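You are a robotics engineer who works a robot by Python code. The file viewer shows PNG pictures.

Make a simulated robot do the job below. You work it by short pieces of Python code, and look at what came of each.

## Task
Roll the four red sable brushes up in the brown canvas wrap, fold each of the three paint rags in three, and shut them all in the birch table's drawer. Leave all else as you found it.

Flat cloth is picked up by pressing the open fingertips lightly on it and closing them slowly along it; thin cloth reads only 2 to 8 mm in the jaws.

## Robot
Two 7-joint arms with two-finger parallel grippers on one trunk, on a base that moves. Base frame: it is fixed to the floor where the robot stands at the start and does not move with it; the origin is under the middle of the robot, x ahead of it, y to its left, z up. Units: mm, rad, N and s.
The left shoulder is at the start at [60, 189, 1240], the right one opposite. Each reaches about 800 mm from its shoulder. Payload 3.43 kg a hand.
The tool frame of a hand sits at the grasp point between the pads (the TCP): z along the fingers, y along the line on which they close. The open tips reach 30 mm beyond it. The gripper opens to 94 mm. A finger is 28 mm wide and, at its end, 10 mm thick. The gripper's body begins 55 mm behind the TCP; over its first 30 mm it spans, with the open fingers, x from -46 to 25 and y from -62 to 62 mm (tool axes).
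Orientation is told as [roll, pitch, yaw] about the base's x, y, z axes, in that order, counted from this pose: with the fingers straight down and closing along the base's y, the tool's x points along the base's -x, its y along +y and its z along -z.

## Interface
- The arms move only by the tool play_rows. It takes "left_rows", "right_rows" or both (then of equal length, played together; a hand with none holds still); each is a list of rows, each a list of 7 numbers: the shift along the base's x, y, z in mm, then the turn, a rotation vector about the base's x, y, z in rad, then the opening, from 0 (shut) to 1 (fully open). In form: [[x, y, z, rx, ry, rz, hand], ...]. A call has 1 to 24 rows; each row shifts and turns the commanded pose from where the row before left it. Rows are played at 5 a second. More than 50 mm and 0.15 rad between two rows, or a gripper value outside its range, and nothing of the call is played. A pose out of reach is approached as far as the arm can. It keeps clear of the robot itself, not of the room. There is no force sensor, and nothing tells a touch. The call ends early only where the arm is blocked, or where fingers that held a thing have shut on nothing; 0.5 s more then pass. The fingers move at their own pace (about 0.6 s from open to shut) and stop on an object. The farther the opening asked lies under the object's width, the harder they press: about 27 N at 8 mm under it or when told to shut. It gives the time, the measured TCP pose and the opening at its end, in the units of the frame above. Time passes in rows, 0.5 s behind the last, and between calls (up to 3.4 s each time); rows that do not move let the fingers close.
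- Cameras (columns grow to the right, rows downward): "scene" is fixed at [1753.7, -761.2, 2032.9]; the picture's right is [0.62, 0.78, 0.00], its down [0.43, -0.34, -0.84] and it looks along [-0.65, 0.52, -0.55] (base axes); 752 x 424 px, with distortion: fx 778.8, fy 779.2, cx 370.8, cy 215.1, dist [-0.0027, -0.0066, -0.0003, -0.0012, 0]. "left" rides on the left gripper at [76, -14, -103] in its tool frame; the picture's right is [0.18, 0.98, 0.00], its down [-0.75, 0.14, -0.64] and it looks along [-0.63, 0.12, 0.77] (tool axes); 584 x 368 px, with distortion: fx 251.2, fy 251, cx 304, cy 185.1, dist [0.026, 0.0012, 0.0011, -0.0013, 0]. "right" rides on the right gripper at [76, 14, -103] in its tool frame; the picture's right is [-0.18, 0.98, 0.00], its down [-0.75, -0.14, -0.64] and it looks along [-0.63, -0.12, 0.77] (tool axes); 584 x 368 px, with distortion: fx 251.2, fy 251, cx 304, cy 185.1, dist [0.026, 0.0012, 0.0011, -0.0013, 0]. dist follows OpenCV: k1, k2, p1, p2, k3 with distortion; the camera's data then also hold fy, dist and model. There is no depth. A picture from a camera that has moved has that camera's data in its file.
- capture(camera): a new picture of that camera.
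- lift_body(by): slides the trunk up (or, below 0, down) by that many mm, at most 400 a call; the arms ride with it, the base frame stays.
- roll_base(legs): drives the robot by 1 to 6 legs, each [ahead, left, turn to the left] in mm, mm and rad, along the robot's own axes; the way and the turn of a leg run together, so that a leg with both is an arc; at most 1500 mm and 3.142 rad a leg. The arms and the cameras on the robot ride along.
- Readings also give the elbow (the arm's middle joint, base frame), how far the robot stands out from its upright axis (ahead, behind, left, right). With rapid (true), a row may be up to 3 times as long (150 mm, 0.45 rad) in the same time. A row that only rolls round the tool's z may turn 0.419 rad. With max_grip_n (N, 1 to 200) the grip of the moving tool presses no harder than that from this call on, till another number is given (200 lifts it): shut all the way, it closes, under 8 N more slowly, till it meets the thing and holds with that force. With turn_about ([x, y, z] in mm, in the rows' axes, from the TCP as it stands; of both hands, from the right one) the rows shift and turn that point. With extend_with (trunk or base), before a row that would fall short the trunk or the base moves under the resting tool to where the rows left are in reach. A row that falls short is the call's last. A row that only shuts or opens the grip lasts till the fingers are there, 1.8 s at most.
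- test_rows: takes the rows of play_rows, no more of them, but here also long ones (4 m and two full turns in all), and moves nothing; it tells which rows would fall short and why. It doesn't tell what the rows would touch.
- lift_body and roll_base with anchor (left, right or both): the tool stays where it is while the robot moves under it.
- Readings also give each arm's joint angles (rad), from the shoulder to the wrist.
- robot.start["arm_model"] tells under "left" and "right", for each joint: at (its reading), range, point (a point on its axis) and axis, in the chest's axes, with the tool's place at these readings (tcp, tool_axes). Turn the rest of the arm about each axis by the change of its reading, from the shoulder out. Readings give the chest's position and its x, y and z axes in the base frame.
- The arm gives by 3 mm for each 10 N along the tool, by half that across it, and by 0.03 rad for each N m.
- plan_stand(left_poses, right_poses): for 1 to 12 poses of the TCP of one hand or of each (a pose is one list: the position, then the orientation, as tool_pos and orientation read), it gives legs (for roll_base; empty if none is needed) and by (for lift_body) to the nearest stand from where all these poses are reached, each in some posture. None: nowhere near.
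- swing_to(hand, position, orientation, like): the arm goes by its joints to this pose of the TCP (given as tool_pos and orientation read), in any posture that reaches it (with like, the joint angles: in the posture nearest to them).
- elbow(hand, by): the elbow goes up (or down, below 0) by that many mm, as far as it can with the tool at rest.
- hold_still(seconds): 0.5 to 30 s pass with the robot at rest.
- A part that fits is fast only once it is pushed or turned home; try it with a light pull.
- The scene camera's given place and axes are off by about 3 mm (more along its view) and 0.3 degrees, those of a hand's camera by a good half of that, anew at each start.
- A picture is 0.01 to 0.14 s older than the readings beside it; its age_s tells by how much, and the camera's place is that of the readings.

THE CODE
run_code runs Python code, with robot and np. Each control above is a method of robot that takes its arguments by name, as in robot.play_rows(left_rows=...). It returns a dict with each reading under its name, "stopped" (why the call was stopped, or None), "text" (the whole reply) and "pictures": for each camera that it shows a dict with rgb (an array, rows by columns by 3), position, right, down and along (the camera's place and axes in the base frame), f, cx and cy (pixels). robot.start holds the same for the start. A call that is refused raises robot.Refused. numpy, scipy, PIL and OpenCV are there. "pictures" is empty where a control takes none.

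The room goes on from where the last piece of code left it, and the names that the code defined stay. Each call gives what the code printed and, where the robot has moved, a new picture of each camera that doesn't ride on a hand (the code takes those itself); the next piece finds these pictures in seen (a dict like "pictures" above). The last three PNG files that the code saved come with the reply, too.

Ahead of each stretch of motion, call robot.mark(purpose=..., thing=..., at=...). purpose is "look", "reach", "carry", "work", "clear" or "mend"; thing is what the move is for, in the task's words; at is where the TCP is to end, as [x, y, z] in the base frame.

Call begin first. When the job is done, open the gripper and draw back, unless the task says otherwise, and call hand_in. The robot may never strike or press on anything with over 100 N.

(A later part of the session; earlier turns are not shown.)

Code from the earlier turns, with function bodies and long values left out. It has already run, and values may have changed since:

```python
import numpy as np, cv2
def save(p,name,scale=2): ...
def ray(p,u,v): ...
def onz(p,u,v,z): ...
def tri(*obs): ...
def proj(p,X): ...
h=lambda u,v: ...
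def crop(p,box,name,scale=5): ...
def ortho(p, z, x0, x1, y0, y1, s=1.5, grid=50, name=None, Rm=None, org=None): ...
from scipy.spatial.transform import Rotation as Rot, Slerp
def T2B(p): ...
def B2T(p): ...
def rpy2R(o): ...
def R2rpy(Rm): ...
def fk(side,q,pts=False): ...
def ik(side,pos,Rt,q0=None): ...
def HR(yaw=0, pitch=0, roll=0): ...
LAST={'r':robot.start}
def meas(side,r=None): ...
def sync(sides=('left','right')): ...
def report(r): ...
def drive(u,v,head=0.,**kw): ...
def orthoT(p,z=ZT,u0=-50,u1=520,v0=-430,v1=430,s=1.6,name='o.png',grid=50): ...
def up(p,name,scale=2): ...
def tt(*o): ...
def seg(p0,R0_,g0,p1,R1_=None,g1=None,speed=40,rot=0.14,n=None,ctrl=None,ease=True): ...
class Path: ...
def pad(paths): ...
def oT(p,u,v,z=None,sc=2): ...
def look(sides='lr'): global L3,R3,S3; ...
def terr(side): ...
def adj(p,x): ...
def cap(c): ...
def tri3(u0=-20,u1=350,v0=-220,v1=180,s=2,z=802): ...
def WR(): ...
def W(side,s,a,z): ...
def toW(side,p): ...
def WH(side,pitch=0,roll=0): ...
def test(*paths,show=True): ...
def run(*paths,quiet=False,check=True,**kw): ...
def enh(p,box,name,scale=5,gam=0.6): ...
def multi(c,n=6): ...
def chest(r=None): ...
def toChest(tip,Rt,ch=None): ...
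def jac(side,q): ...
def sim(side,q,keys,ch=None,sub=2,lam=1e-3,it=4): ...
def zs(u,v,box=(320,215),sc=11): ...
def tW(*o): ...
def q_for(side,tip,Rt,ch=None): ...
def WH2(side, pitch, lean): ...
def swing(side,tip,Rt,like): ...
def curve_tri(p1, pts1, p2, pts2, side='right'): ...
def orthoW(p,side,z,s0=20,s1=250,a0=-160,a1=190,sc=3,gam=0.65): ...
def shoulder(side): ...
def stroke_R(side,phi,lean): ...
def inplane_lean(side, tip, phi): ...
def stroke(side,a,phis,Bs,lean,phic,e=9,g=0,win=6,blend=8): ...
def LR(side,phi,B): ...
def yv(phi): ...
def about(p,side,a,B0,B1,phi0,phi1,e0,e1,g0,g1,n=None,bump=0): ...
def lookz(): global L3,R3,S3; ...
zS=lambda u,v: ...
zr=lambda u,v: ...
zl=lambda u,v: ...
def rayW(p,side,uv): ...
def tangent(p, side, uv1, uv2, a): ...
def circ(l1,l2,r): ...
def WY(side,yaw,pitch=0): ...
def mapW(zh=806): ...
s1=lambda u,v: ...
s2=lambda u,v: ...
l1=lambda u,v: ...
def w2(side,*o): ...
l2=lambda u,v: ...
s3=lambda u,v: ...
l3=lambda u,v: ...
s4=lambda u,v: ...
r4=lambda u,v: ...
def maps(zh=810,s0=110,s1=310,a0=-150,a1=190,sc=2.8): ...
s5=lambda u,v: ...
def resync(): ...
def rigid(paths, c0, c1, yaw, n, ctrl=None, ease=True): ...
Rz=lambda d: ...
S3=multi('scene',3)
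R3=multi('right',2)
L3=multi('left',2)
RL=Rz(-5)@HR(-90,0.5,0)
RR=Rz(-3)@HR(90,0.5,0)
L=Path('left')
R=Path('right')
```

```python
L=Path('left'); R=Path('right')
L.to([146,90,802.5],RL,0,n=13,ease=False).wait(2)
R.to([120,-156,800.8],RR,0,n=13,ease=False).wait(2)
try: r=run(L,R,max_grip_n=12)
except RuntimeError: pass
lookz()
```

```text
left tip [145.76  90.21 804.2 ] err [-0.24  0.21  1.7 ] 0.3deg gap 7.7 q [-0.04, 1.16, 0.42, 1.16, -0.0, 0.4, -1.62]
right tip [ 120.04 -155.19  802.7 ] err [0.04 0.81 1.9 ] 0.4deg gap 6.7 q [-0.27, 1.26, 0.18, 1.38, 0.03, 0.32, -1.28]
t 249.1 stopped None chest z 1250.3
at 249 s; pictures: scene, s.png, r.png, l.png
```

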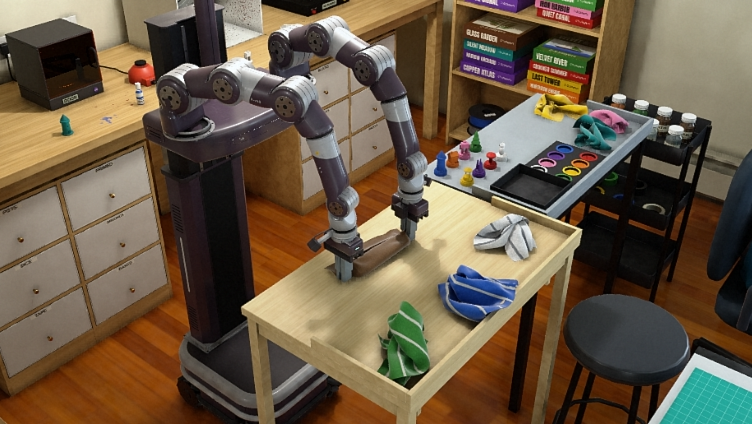

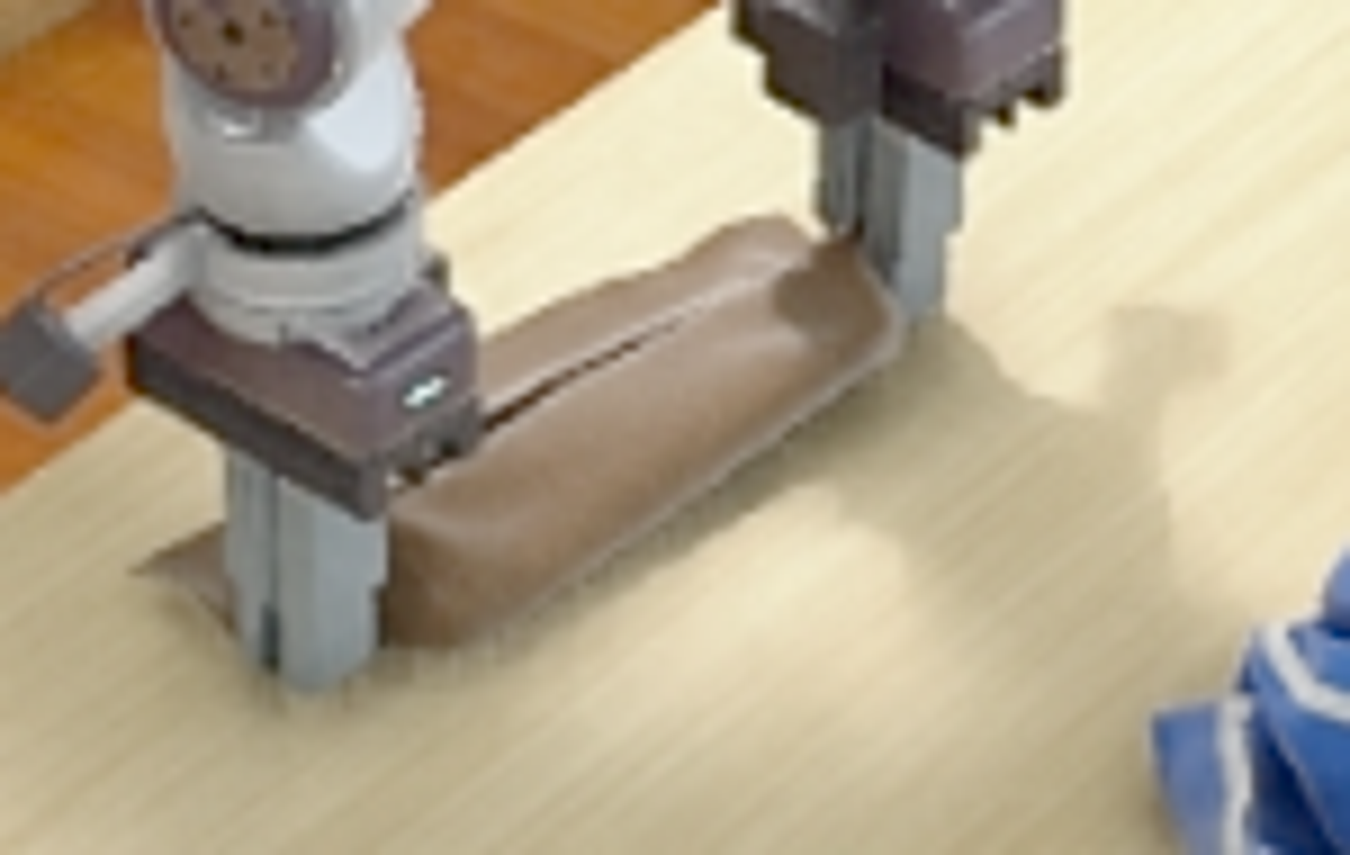

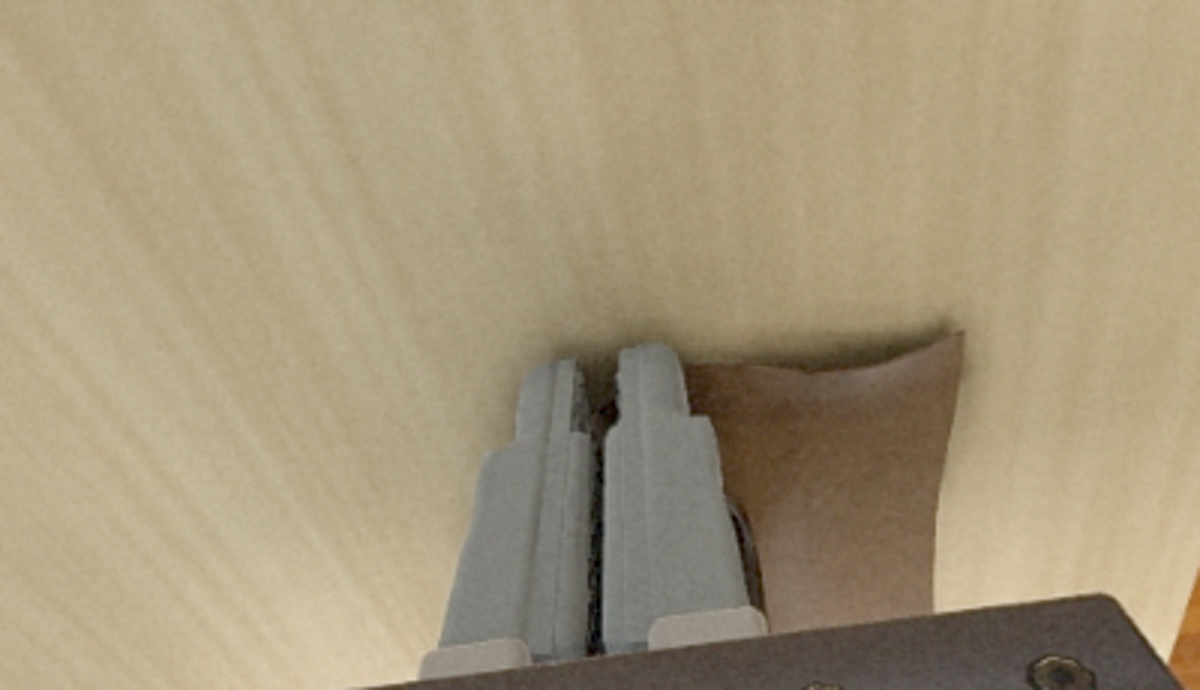

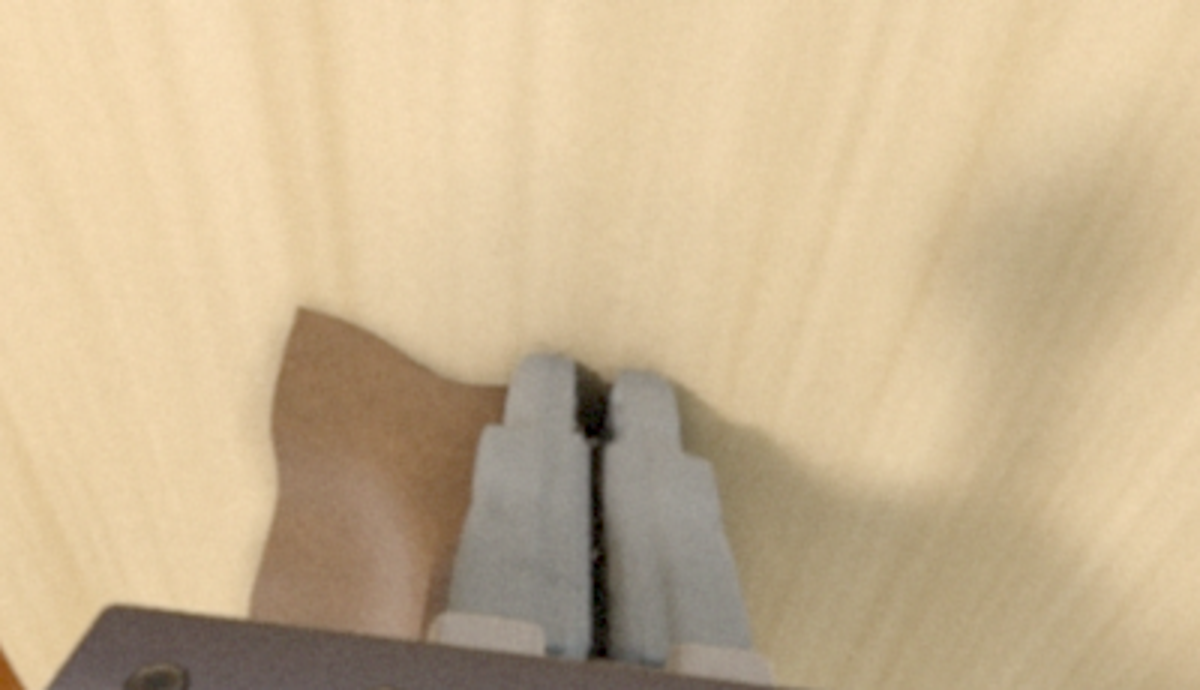

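```python
S3=multi('scene',10)
enh(S3,(335,222,425,290),'s.png',15,gam=0.6)
R3=multi('right',4); enh(R3,(270,100,400,215),'r.png',9,gam=0.45)
L3=multi('left',4); enh(L3,(220,100,350,225),'l.png',8,gam=0.45)
```

```text
at 249 s; pictures: s.png, r.png, l.png
```

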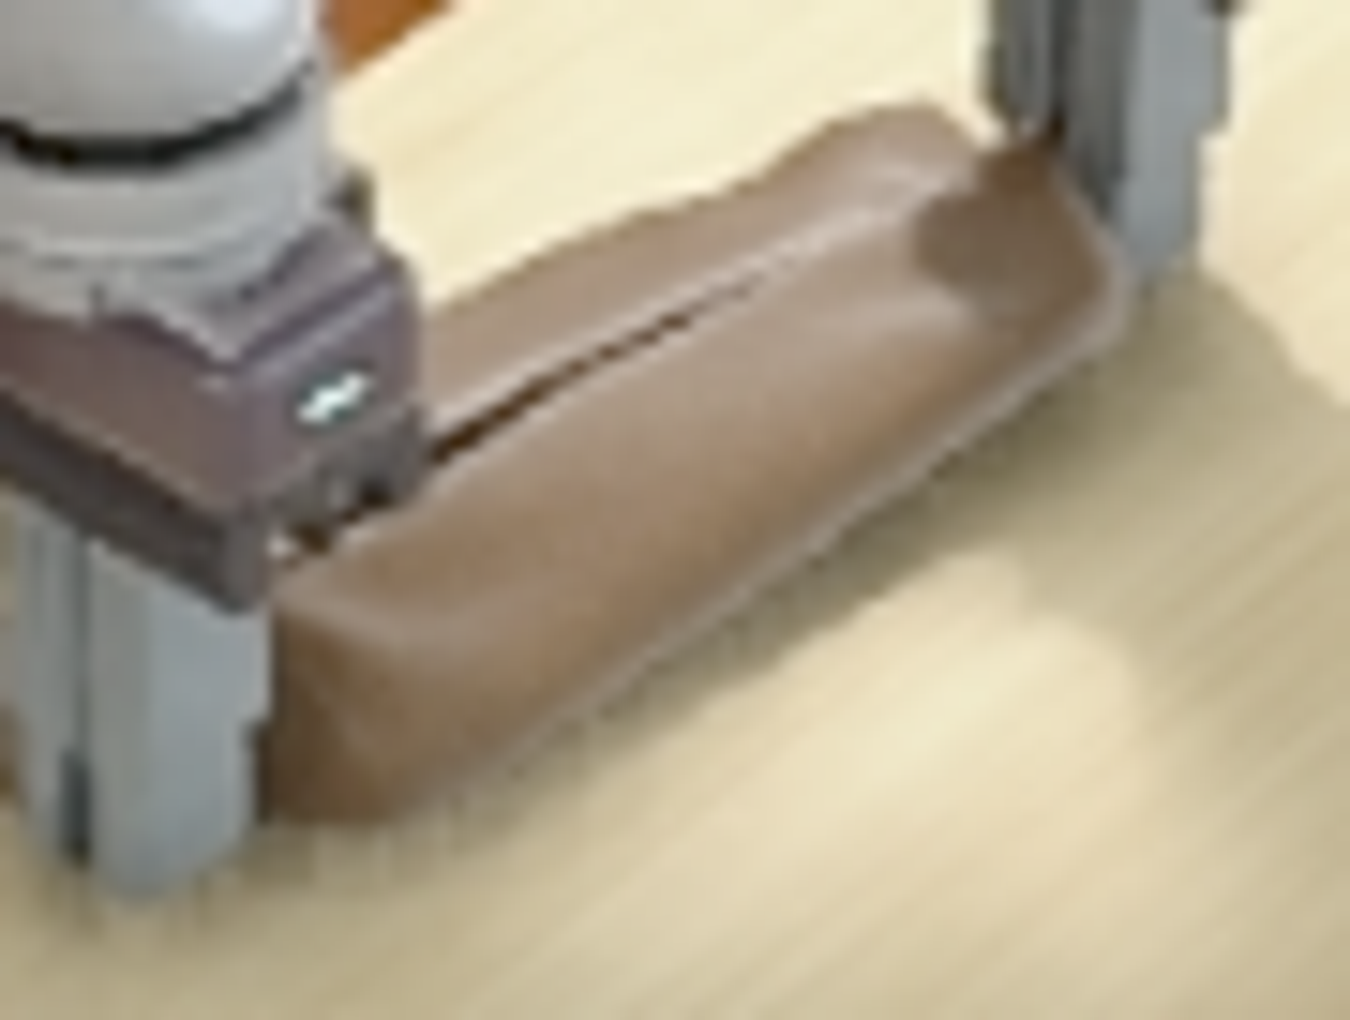

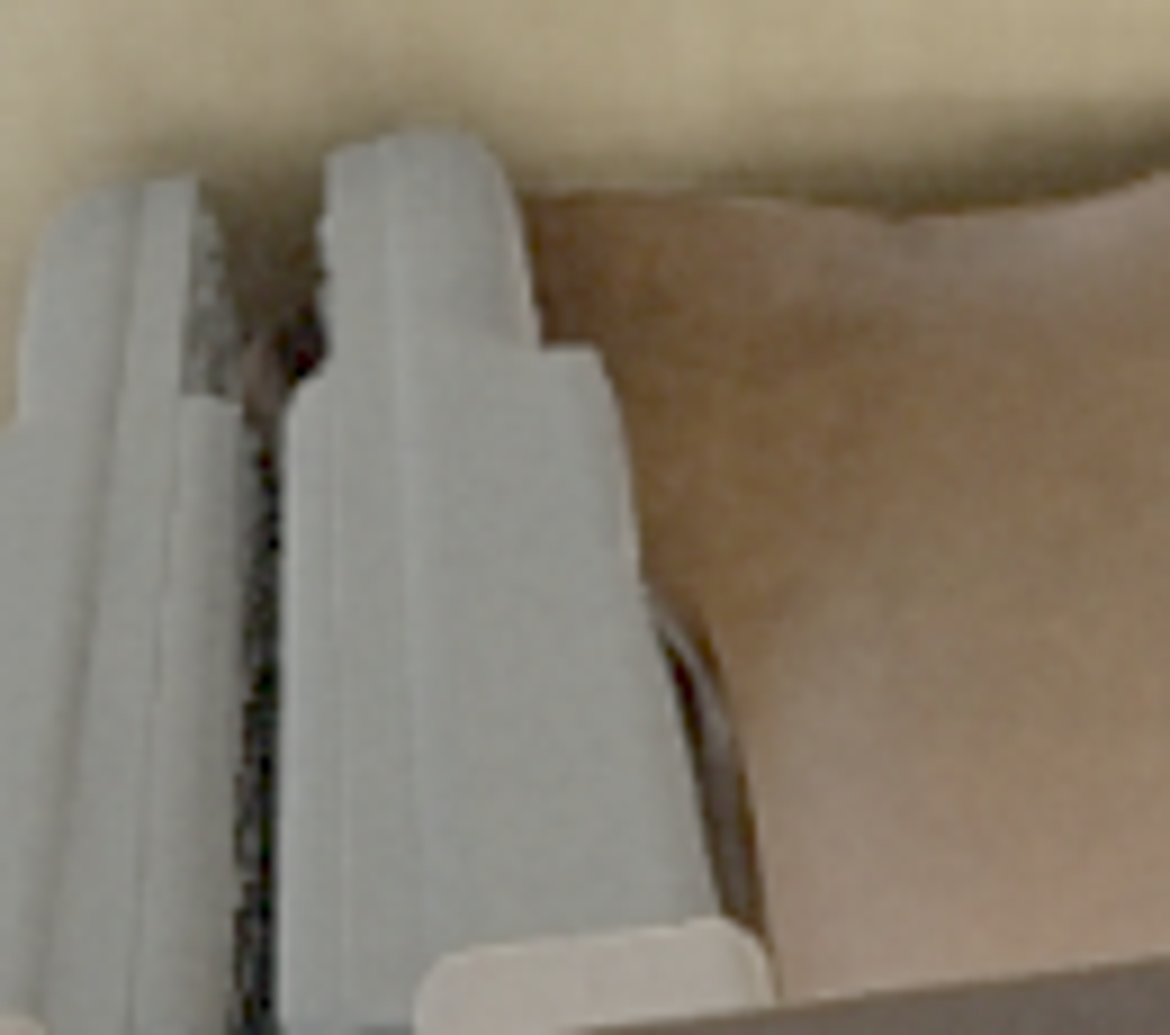

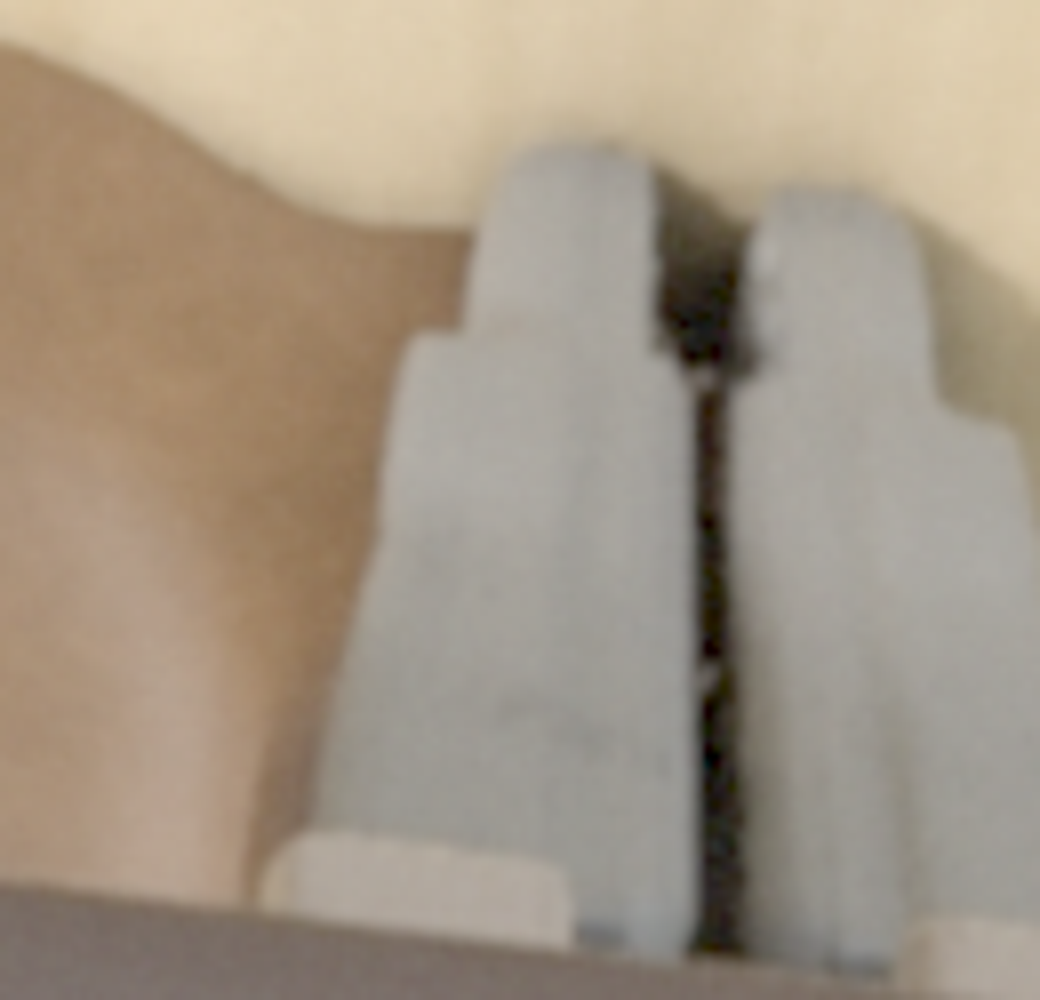

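```python
L=Path('left'); R=Path('right')
L.by([14,-3,32],n=6); R.by([14,1,33],n=6)
robot.mark(purpose='carry',thing='brown canvas wrap with the brushes',at=T2B(R.cur[0]+[0,0,30]).tolist())
r=run(L,R,max_grip_n=16)
lookz()
```

```text
left tip [159.57  87.17 833.9 ] err [-0.43  0.17 -0.6 ] 0.3deg gap 6.7 q [-0.04, 1.1, 0.4, 1.18, -0.0, 0.47, -1.61]
right tip [ 133.55 -154.65  834.6 ] err [-0.45  0.35  0.8 ] 0.1deg gap 6.2 q [-0.27, 1.19, 0.17, 1.41, 0.01, 0.38, -1.26]
t 250.7 stopped None chest z 1250.5
at 251 s; pictures: scene, s.png, r.png, l.png
```

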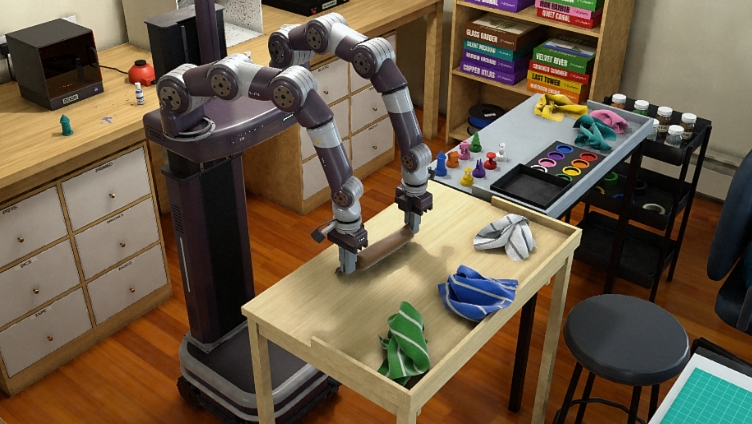

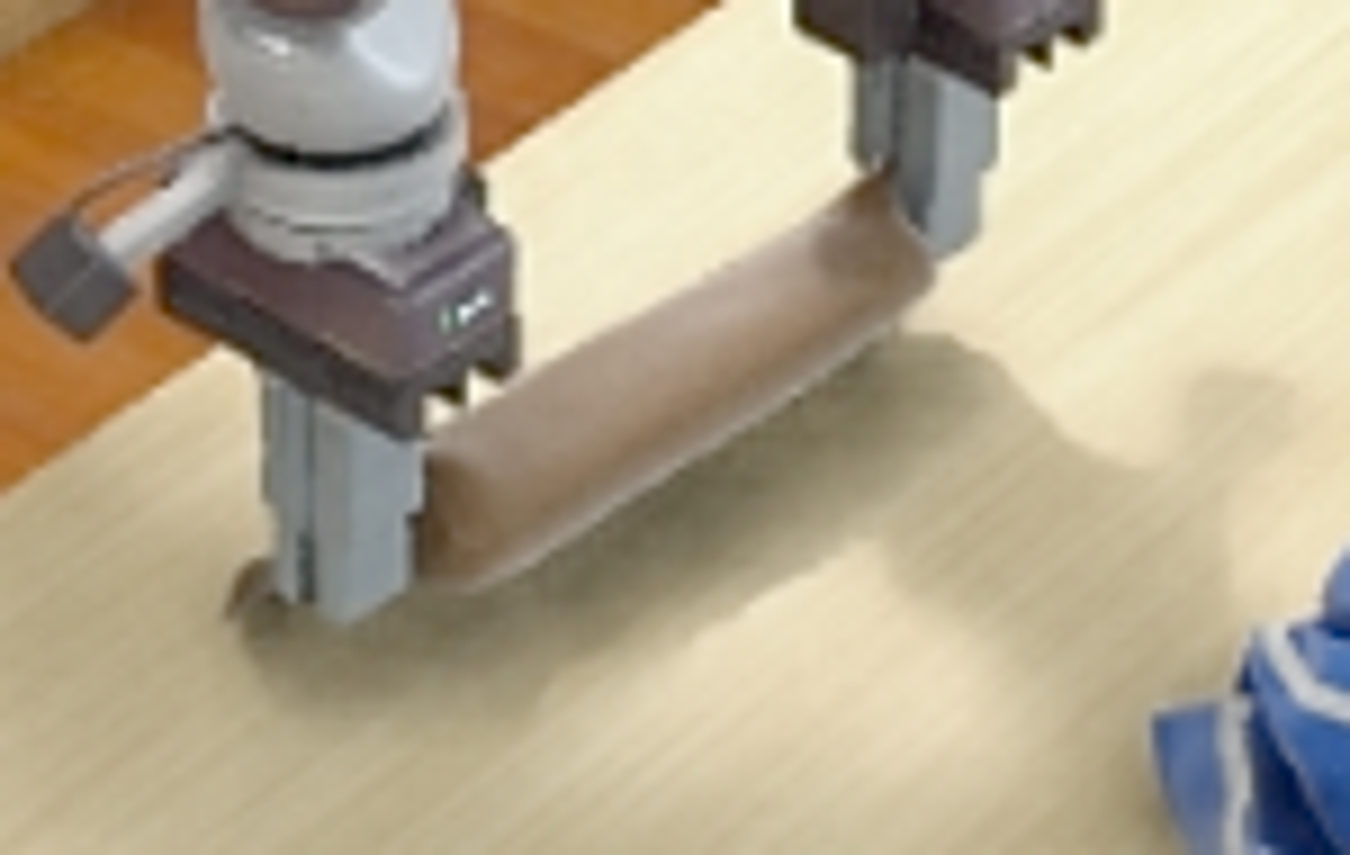

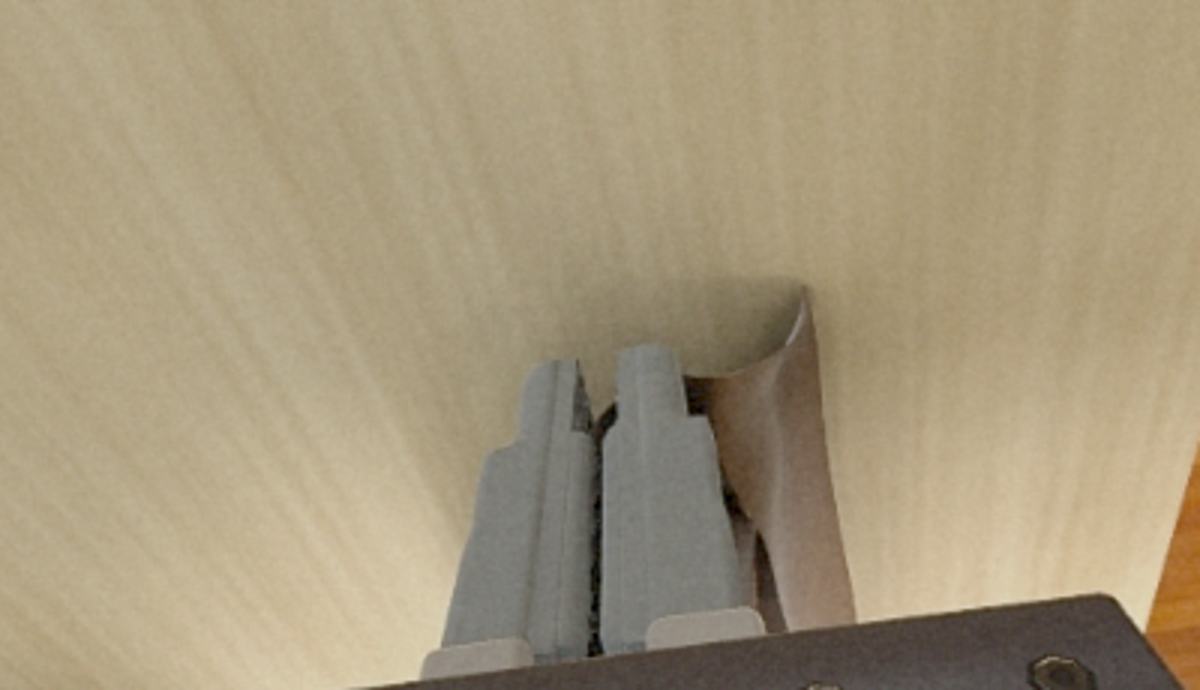

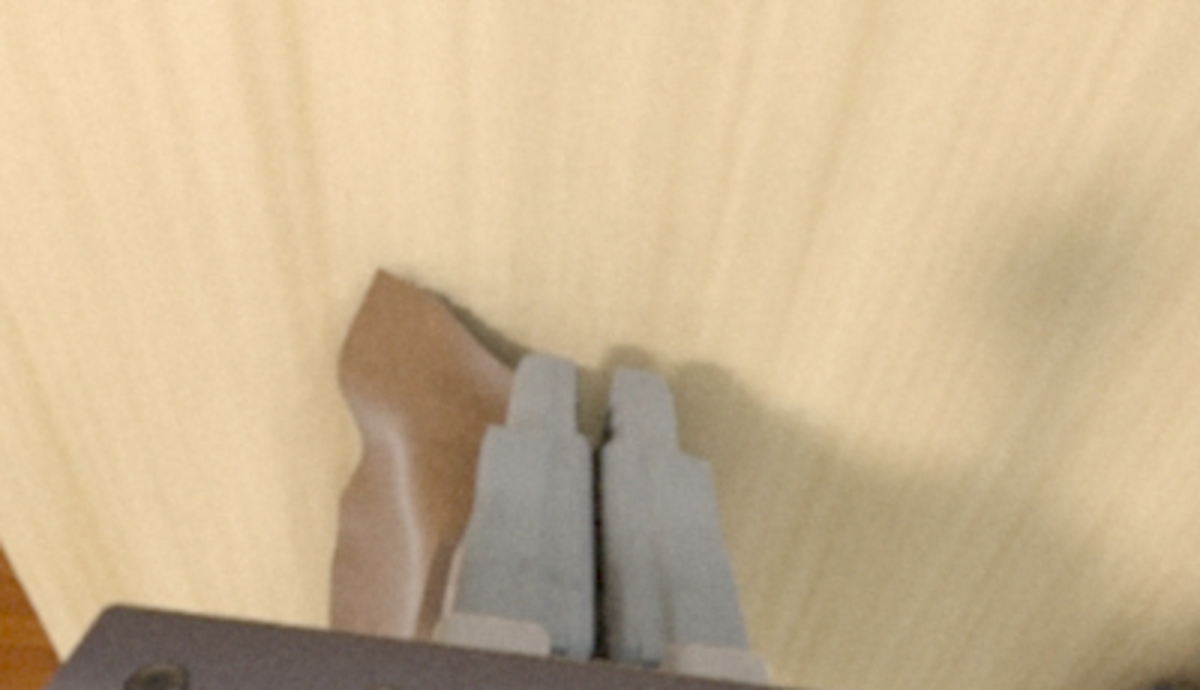

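```python
L=Path('left'); R=Path('right')
c0=(L.cur[0]+R.cur[0])/2; c1=np.array([190,-235,872.])
rigid([L,R],c0,c1,6,12,ctrl=[c0+[5,-30,40]])
def pitch_keys(paths,k0,k1,p0,p1):
    # add a pitch (deg about v) that runs from p0 at key k0 to p1 at key k1 and stays
    for P in paths:
        for i in range(len(P.k)):
            f=np.clip((i+1-k0)/(k1-k0),0,1); a=p0+(p1-p0)*f
            t,Rm,g=P.k[i]; P.k[i]=(t,Rot.from_euler('y',a,degrees=True).as_matrix()@Rm,g)
pitch_keys([L,R],4,12,0,-15)
for s,P in (('left',L),('right',R)):
    print(s,P.cur[0],np.round(sim(s,LAST['r'][s+'_joint angles'],P.k)[[0,6,-1]],2))
robot.mark(purpose='carry',thing='brown canvas wrap with the brushes',at=T2B(R.cur[0]+[0,0,30]).tolist())
r=run(L,R,max_grip_n=16)
S3=multi('scene',3); R3=cap('right'); L3=cap('left')
enh(S3,(280,230,430,340),'s.png',9); enh(R3,(100,0,500,230),'r.png',3); enh(L3,(110,0,510,230),'l.png',3)
```

```text
left [ 190.28 -113.3   872.35] [[-0.05  1.1   0.4   1.18  0.    0.47 -1.6   0.  ]
 [-0.23  1.01  0.42  1.24 -0.05  0.4  -1.31  0.  ]
 [-0.48  1.06  0.41  1.09 -0.33  0.36 -0.78  0.  ]]
right [ 189.72 -356.7   871.65] [[-0.26  1.19  0.16  1.41  0.    0.39 -1.27  0.  ]
 [-0.07  1.08  0.19  1.51 -0.03  0.28 -1.49  0.  ]
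 [ 0.2   1.04  0.27  1.46  0.36  0.14 -2.18  0.  ]]
left tip [ 190.29 -113.61  871.77] err [ 0.01 -0.3  -0.58] 0.3deg gap 6.7 q [-0.48, 1.05, 0.42, 1.1, -0.33, 0.36, -0.78]
right tip [ 189.68 -357.04  871.42] err [-0.04 -0.35 -0.23] 0.3deg gap 6.2 q [0.2, 1.03, 0.29, 1.44, 0.35, 0.14, -2.17]
t 254.4 stopped None chest z 1250.3
at 255 s; pictures: scene, s.png, r.png, l.png
```

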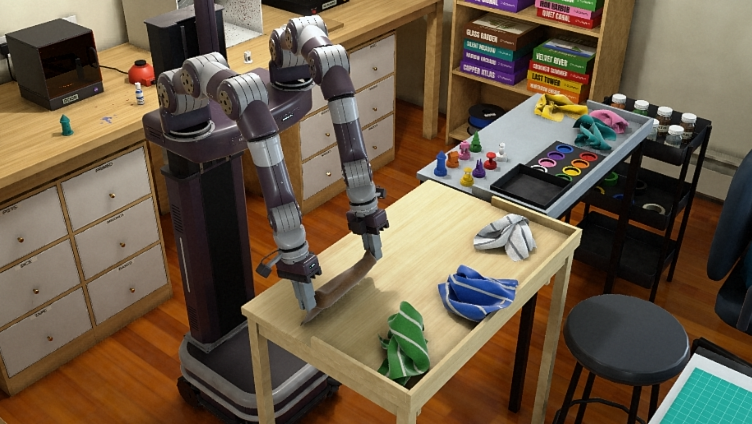

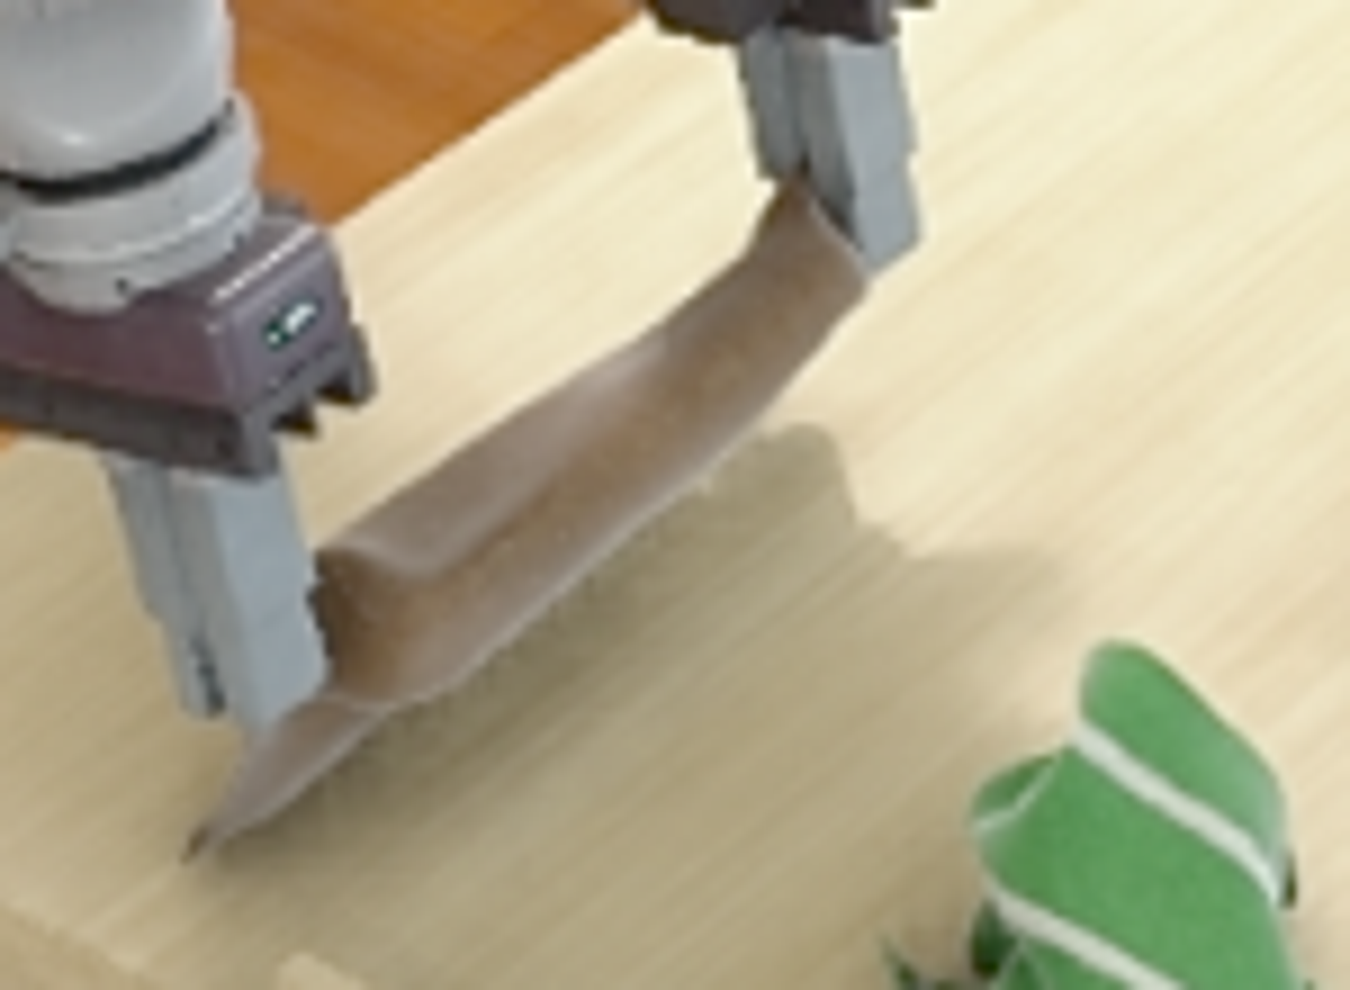

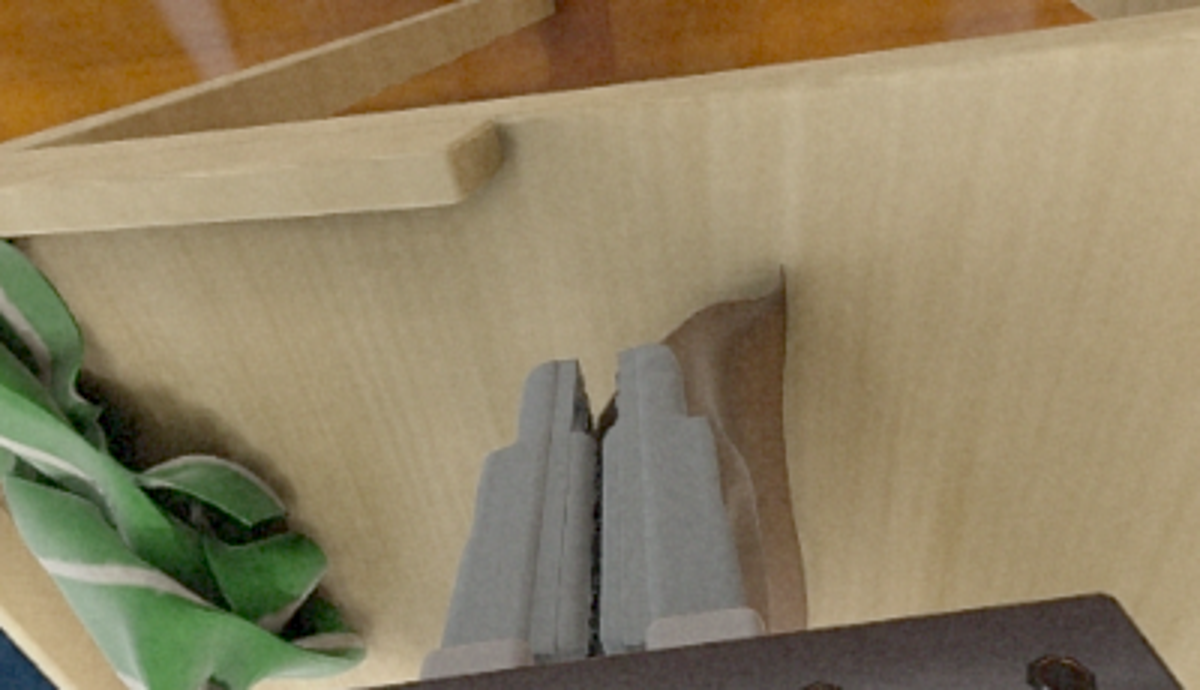

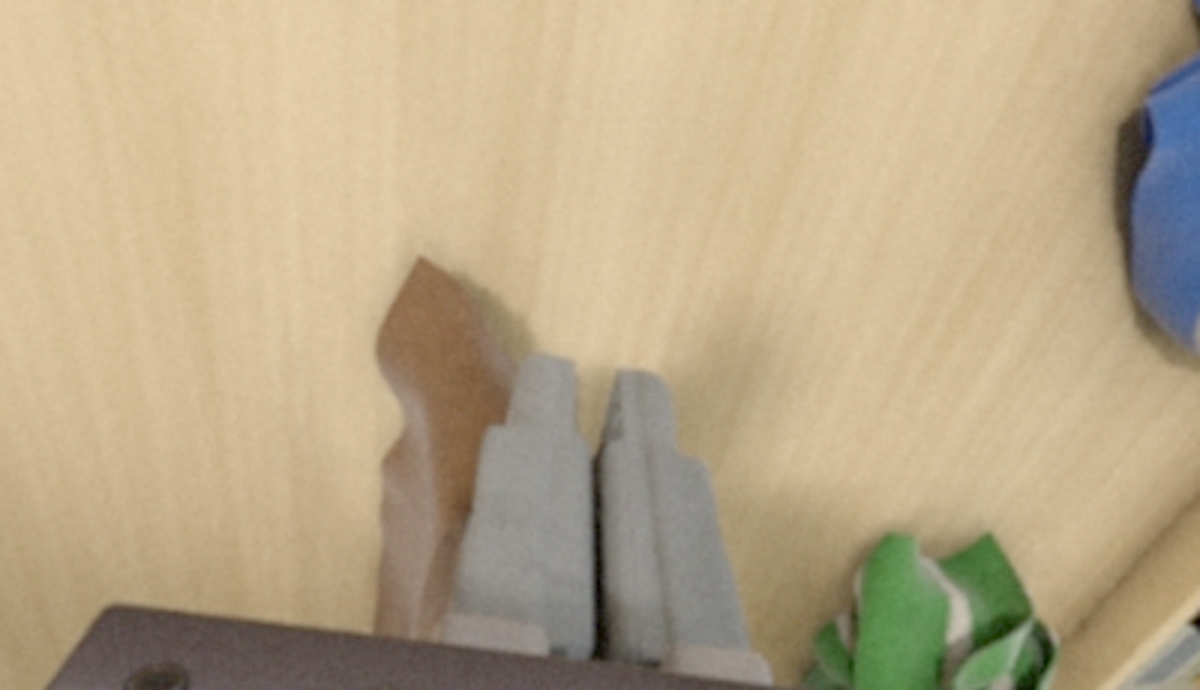

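```python
print(tt((S3,*zs(185,862,(280,230),9)),(R3,*zs(782,266,(100,0),3))))
for z in (805,815,825,835): print(z, B2T(onz(L3,*zs(422,257,(110,0),3),z)))
L=Path('left'); R=Path('right')
c0=(L.cur[0]+R.cur[0])/2
rigid([L,R],c0,[55,-235,808],0,16,ctrl=[[165,-235,838],[110,-235,828]],ease=False)
pitch_keys([L,R],4,14,0,15)
for s,P in (('left',L),('right',R)):
    print(s,P.cur[0]); print(np.round(sim(s,LAST['r'][s+'_joint angles'],P.k)[::2],2))
```

```text
(array([ 160.91, -362.  ,  803.58]), [1.1, 1.1])
805 [ 164.95 -107.38  805.  ]
815 [ 163.78 -103.69  815.  ]
825 [ 162.61 -100.    825.  ]
835 [161.45 -96.31 835.  ]
left [  55.28 -113.3   808.35]
[[-0.48  1.06  0.43  1.1  -0.35  0.34 -0.76  0.  ]
 [-0.49  1.05  0.47  1.11 -0.4   0.31 -0.69  0.  ]
 [-0.5   1.05  0.48  1.13 -0.37  0.3  -0.7   0.  ]
 [-0.5   1.07  0.46  1.15 -0.27  0.31 -0.79  0.  ]
 [-0.51  1.08  0.45  1.18 -0.18  0.33 -0.87  0.  ]
 [-0.52  1.09  0.45  1.2  -0.1   0.34 -0.94  0.  ]
 [-0.53  1.09  0.46  1.22 -0.02  0.36 -1.01  0.  ]
 [-0.54  1.08  0.48  1.25  0.02  0.34 -1.02  0.  ]]
right [  54.72 -356.7   807.65]
[[ 0.2   1.02  0.32  1.44  0.4   0.12 -2.21  0.  ]
 [ 0.2   0.98  0.45  1.38  0.53  0.1  -2.35  0.  ]
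 [ 0.21  0.98  0.46  1.4   0.54  0.09 -2.36  0.  ]
 [ 0.21  1.06  0.32  1.51  0.4   0.09 -2.23  0.  ]
 [ 0.21  1.12  0.22  1.59  0.24  0.1  -2.08  0.  ]
 [ 0.21  1.14  0.19  1.62  0.11  0.11 -1.95  0.  ]
 [ 0.22  1.15  0.19  1.64  0.01  0.13 -1.85  0.  ]
 [ 0.23  1.15  0.22  1.67 -0.04  0.11 -1.81  0.  ]]
at 255 s; pictures: none, as the robot has not moved
```

```python
L=Path('left'); R=Path('right')
c0=(L.cur[0]+R.cur[0])/2
rigid([L,R],c0,[125,-235,848],0,9,ctrl=[[165,-235,862]],ease=False)
pitch_keys([L,R],3,9,0,5)
robot.mark(purpose='work',thing='brown canvas wrap with the brushes',at=T2B([55,-357,838]).tolist())
r=run(L,R,max_grip_n=16)
S3=multi('scene',3); R3=cap('right'); L3=cap('left')
enh(S3,(260,230,410,340),'s.png',9); enh(R3,(100,0,500,230),'r.png',3); enh(L3,(110,0,510,230),'l.png',3)
```

```text
left tip [ 125.28 -113.46  848.02] err [-0.01 -0.16 -0.33] 0.2deg gap 6.7 q [-0.53, 0.99, 0.51, 1.22, -0.3, 0.28, -0.74]
right tip [ 125.03 -356.93  848.01] err [ 0.31 -0.24  0.36] 0.3deg gap 6.2 q [0.22, 0.93, 0.48, 1.49, 0.5, 0.08, -2.34]
t 256.8 stopped None chest z 1250.5
at 257 s; pictures: scene, s.png, r.png, l.png
```

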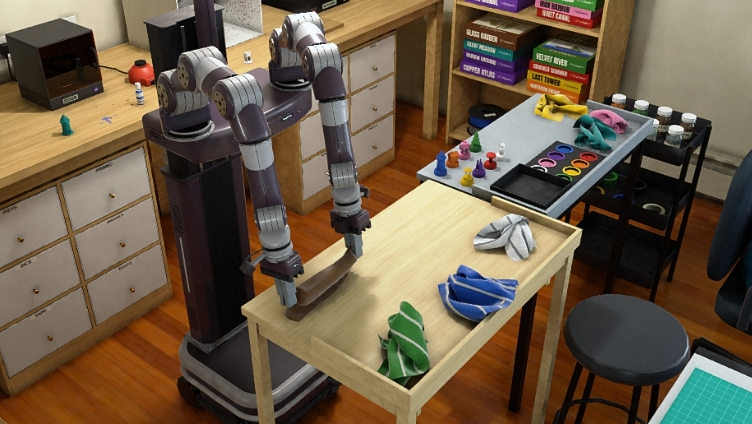

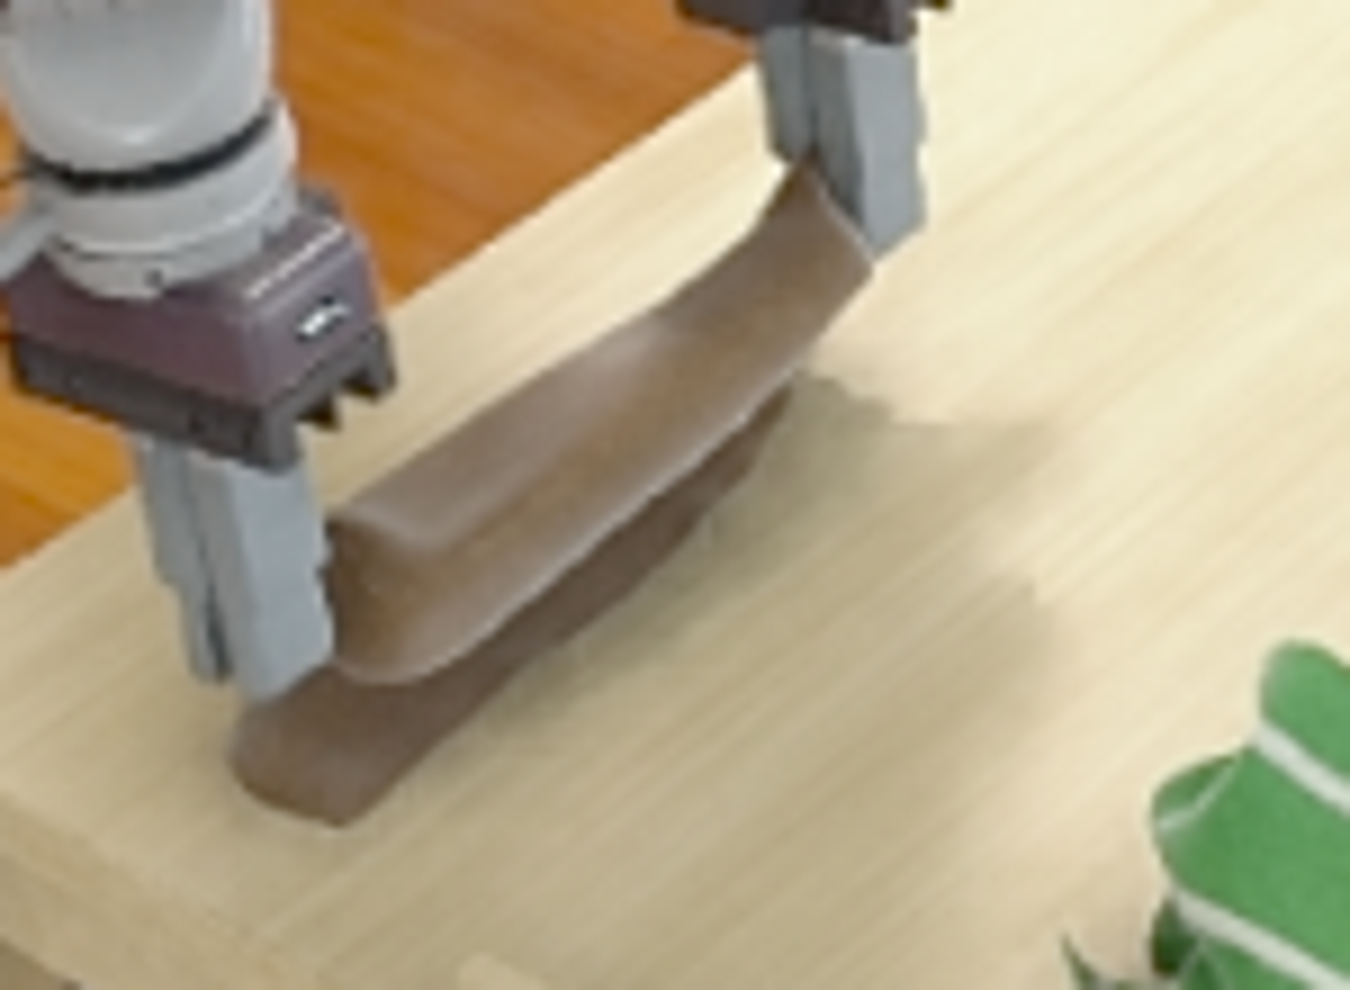

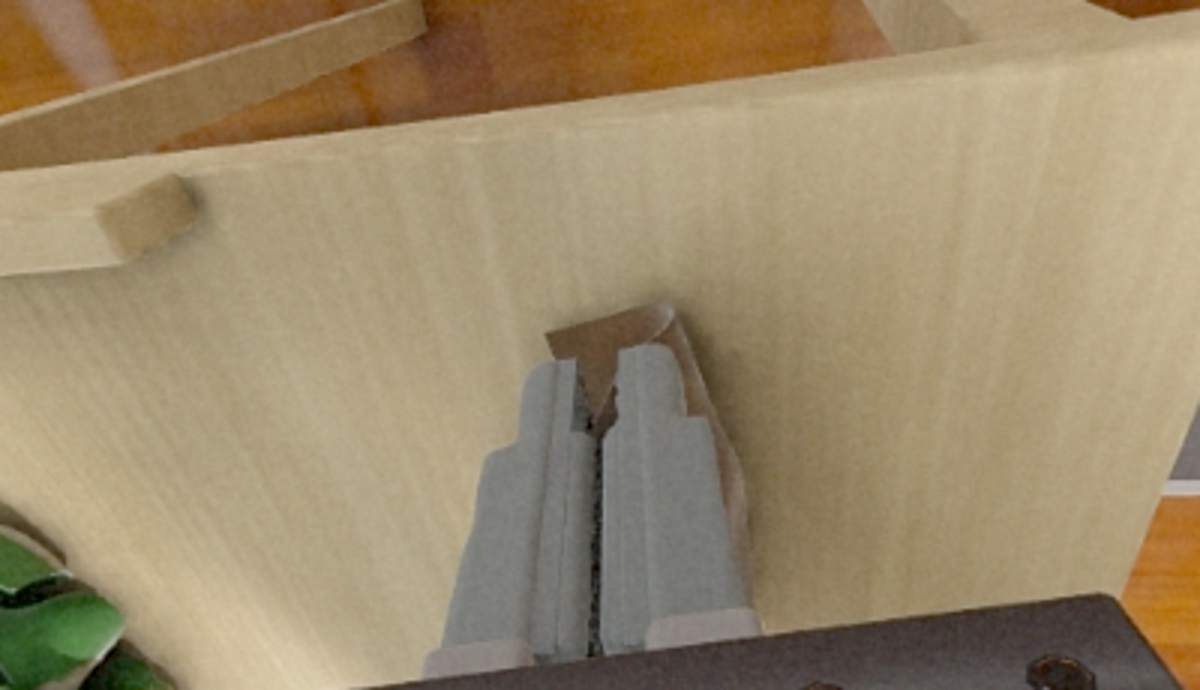

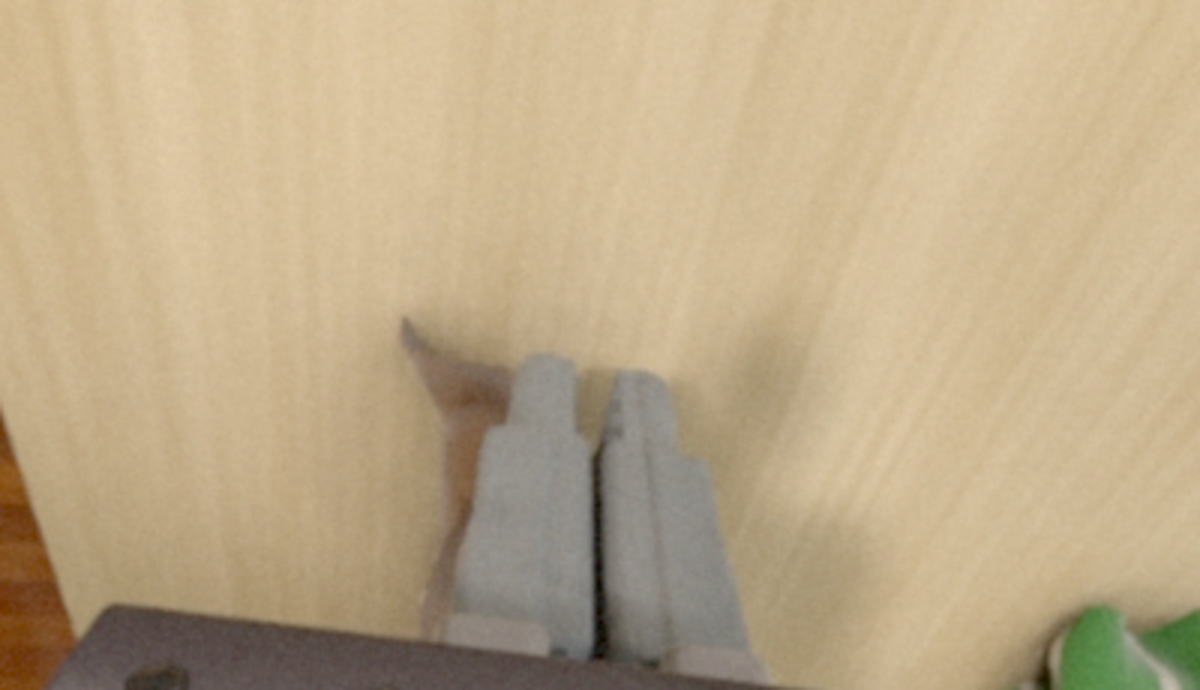

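```python
L=Path('left'); R=Path('right')
c0=(L.cur[0]+R.cur[0])/2
rigid([L,R],c0,[48,-235,809],0,11,ctrl=[[85,-235,832]],ease=False)
pitch_keys([L,R],0,9,0,10)
r=run(L,R,max_grip_n=16)
S3=multi('scene',3); R3=cap('right'); L3=cap('left')
enh(S3,(240,230,390,340),'s.png',9); enh(R3,(100,0,500,230),'r.png',3); enh(L3,(110,0,510,230),'l.png',3)
```

```text
left tip [  48.23 -113.38  808.5 ] err [-0.05 -0.07 -0.85] 0.3deg gap 6.7 q [-0.57, 1.05, 0.52, 1.29, 0.02, 0.28, -1.0]
right tip [  47.48 -357.25  809.  ] err [-0.24 -0.55  0.35] 0.2deg gap 6.2 q [0.24, 1.12, 0.28, 1.7, -0.05, 0.05, -1.82]
t 259.4 stopped None chest z 1250.5
at 259 s; pictures: scene, s.png, r.png, l.png
```

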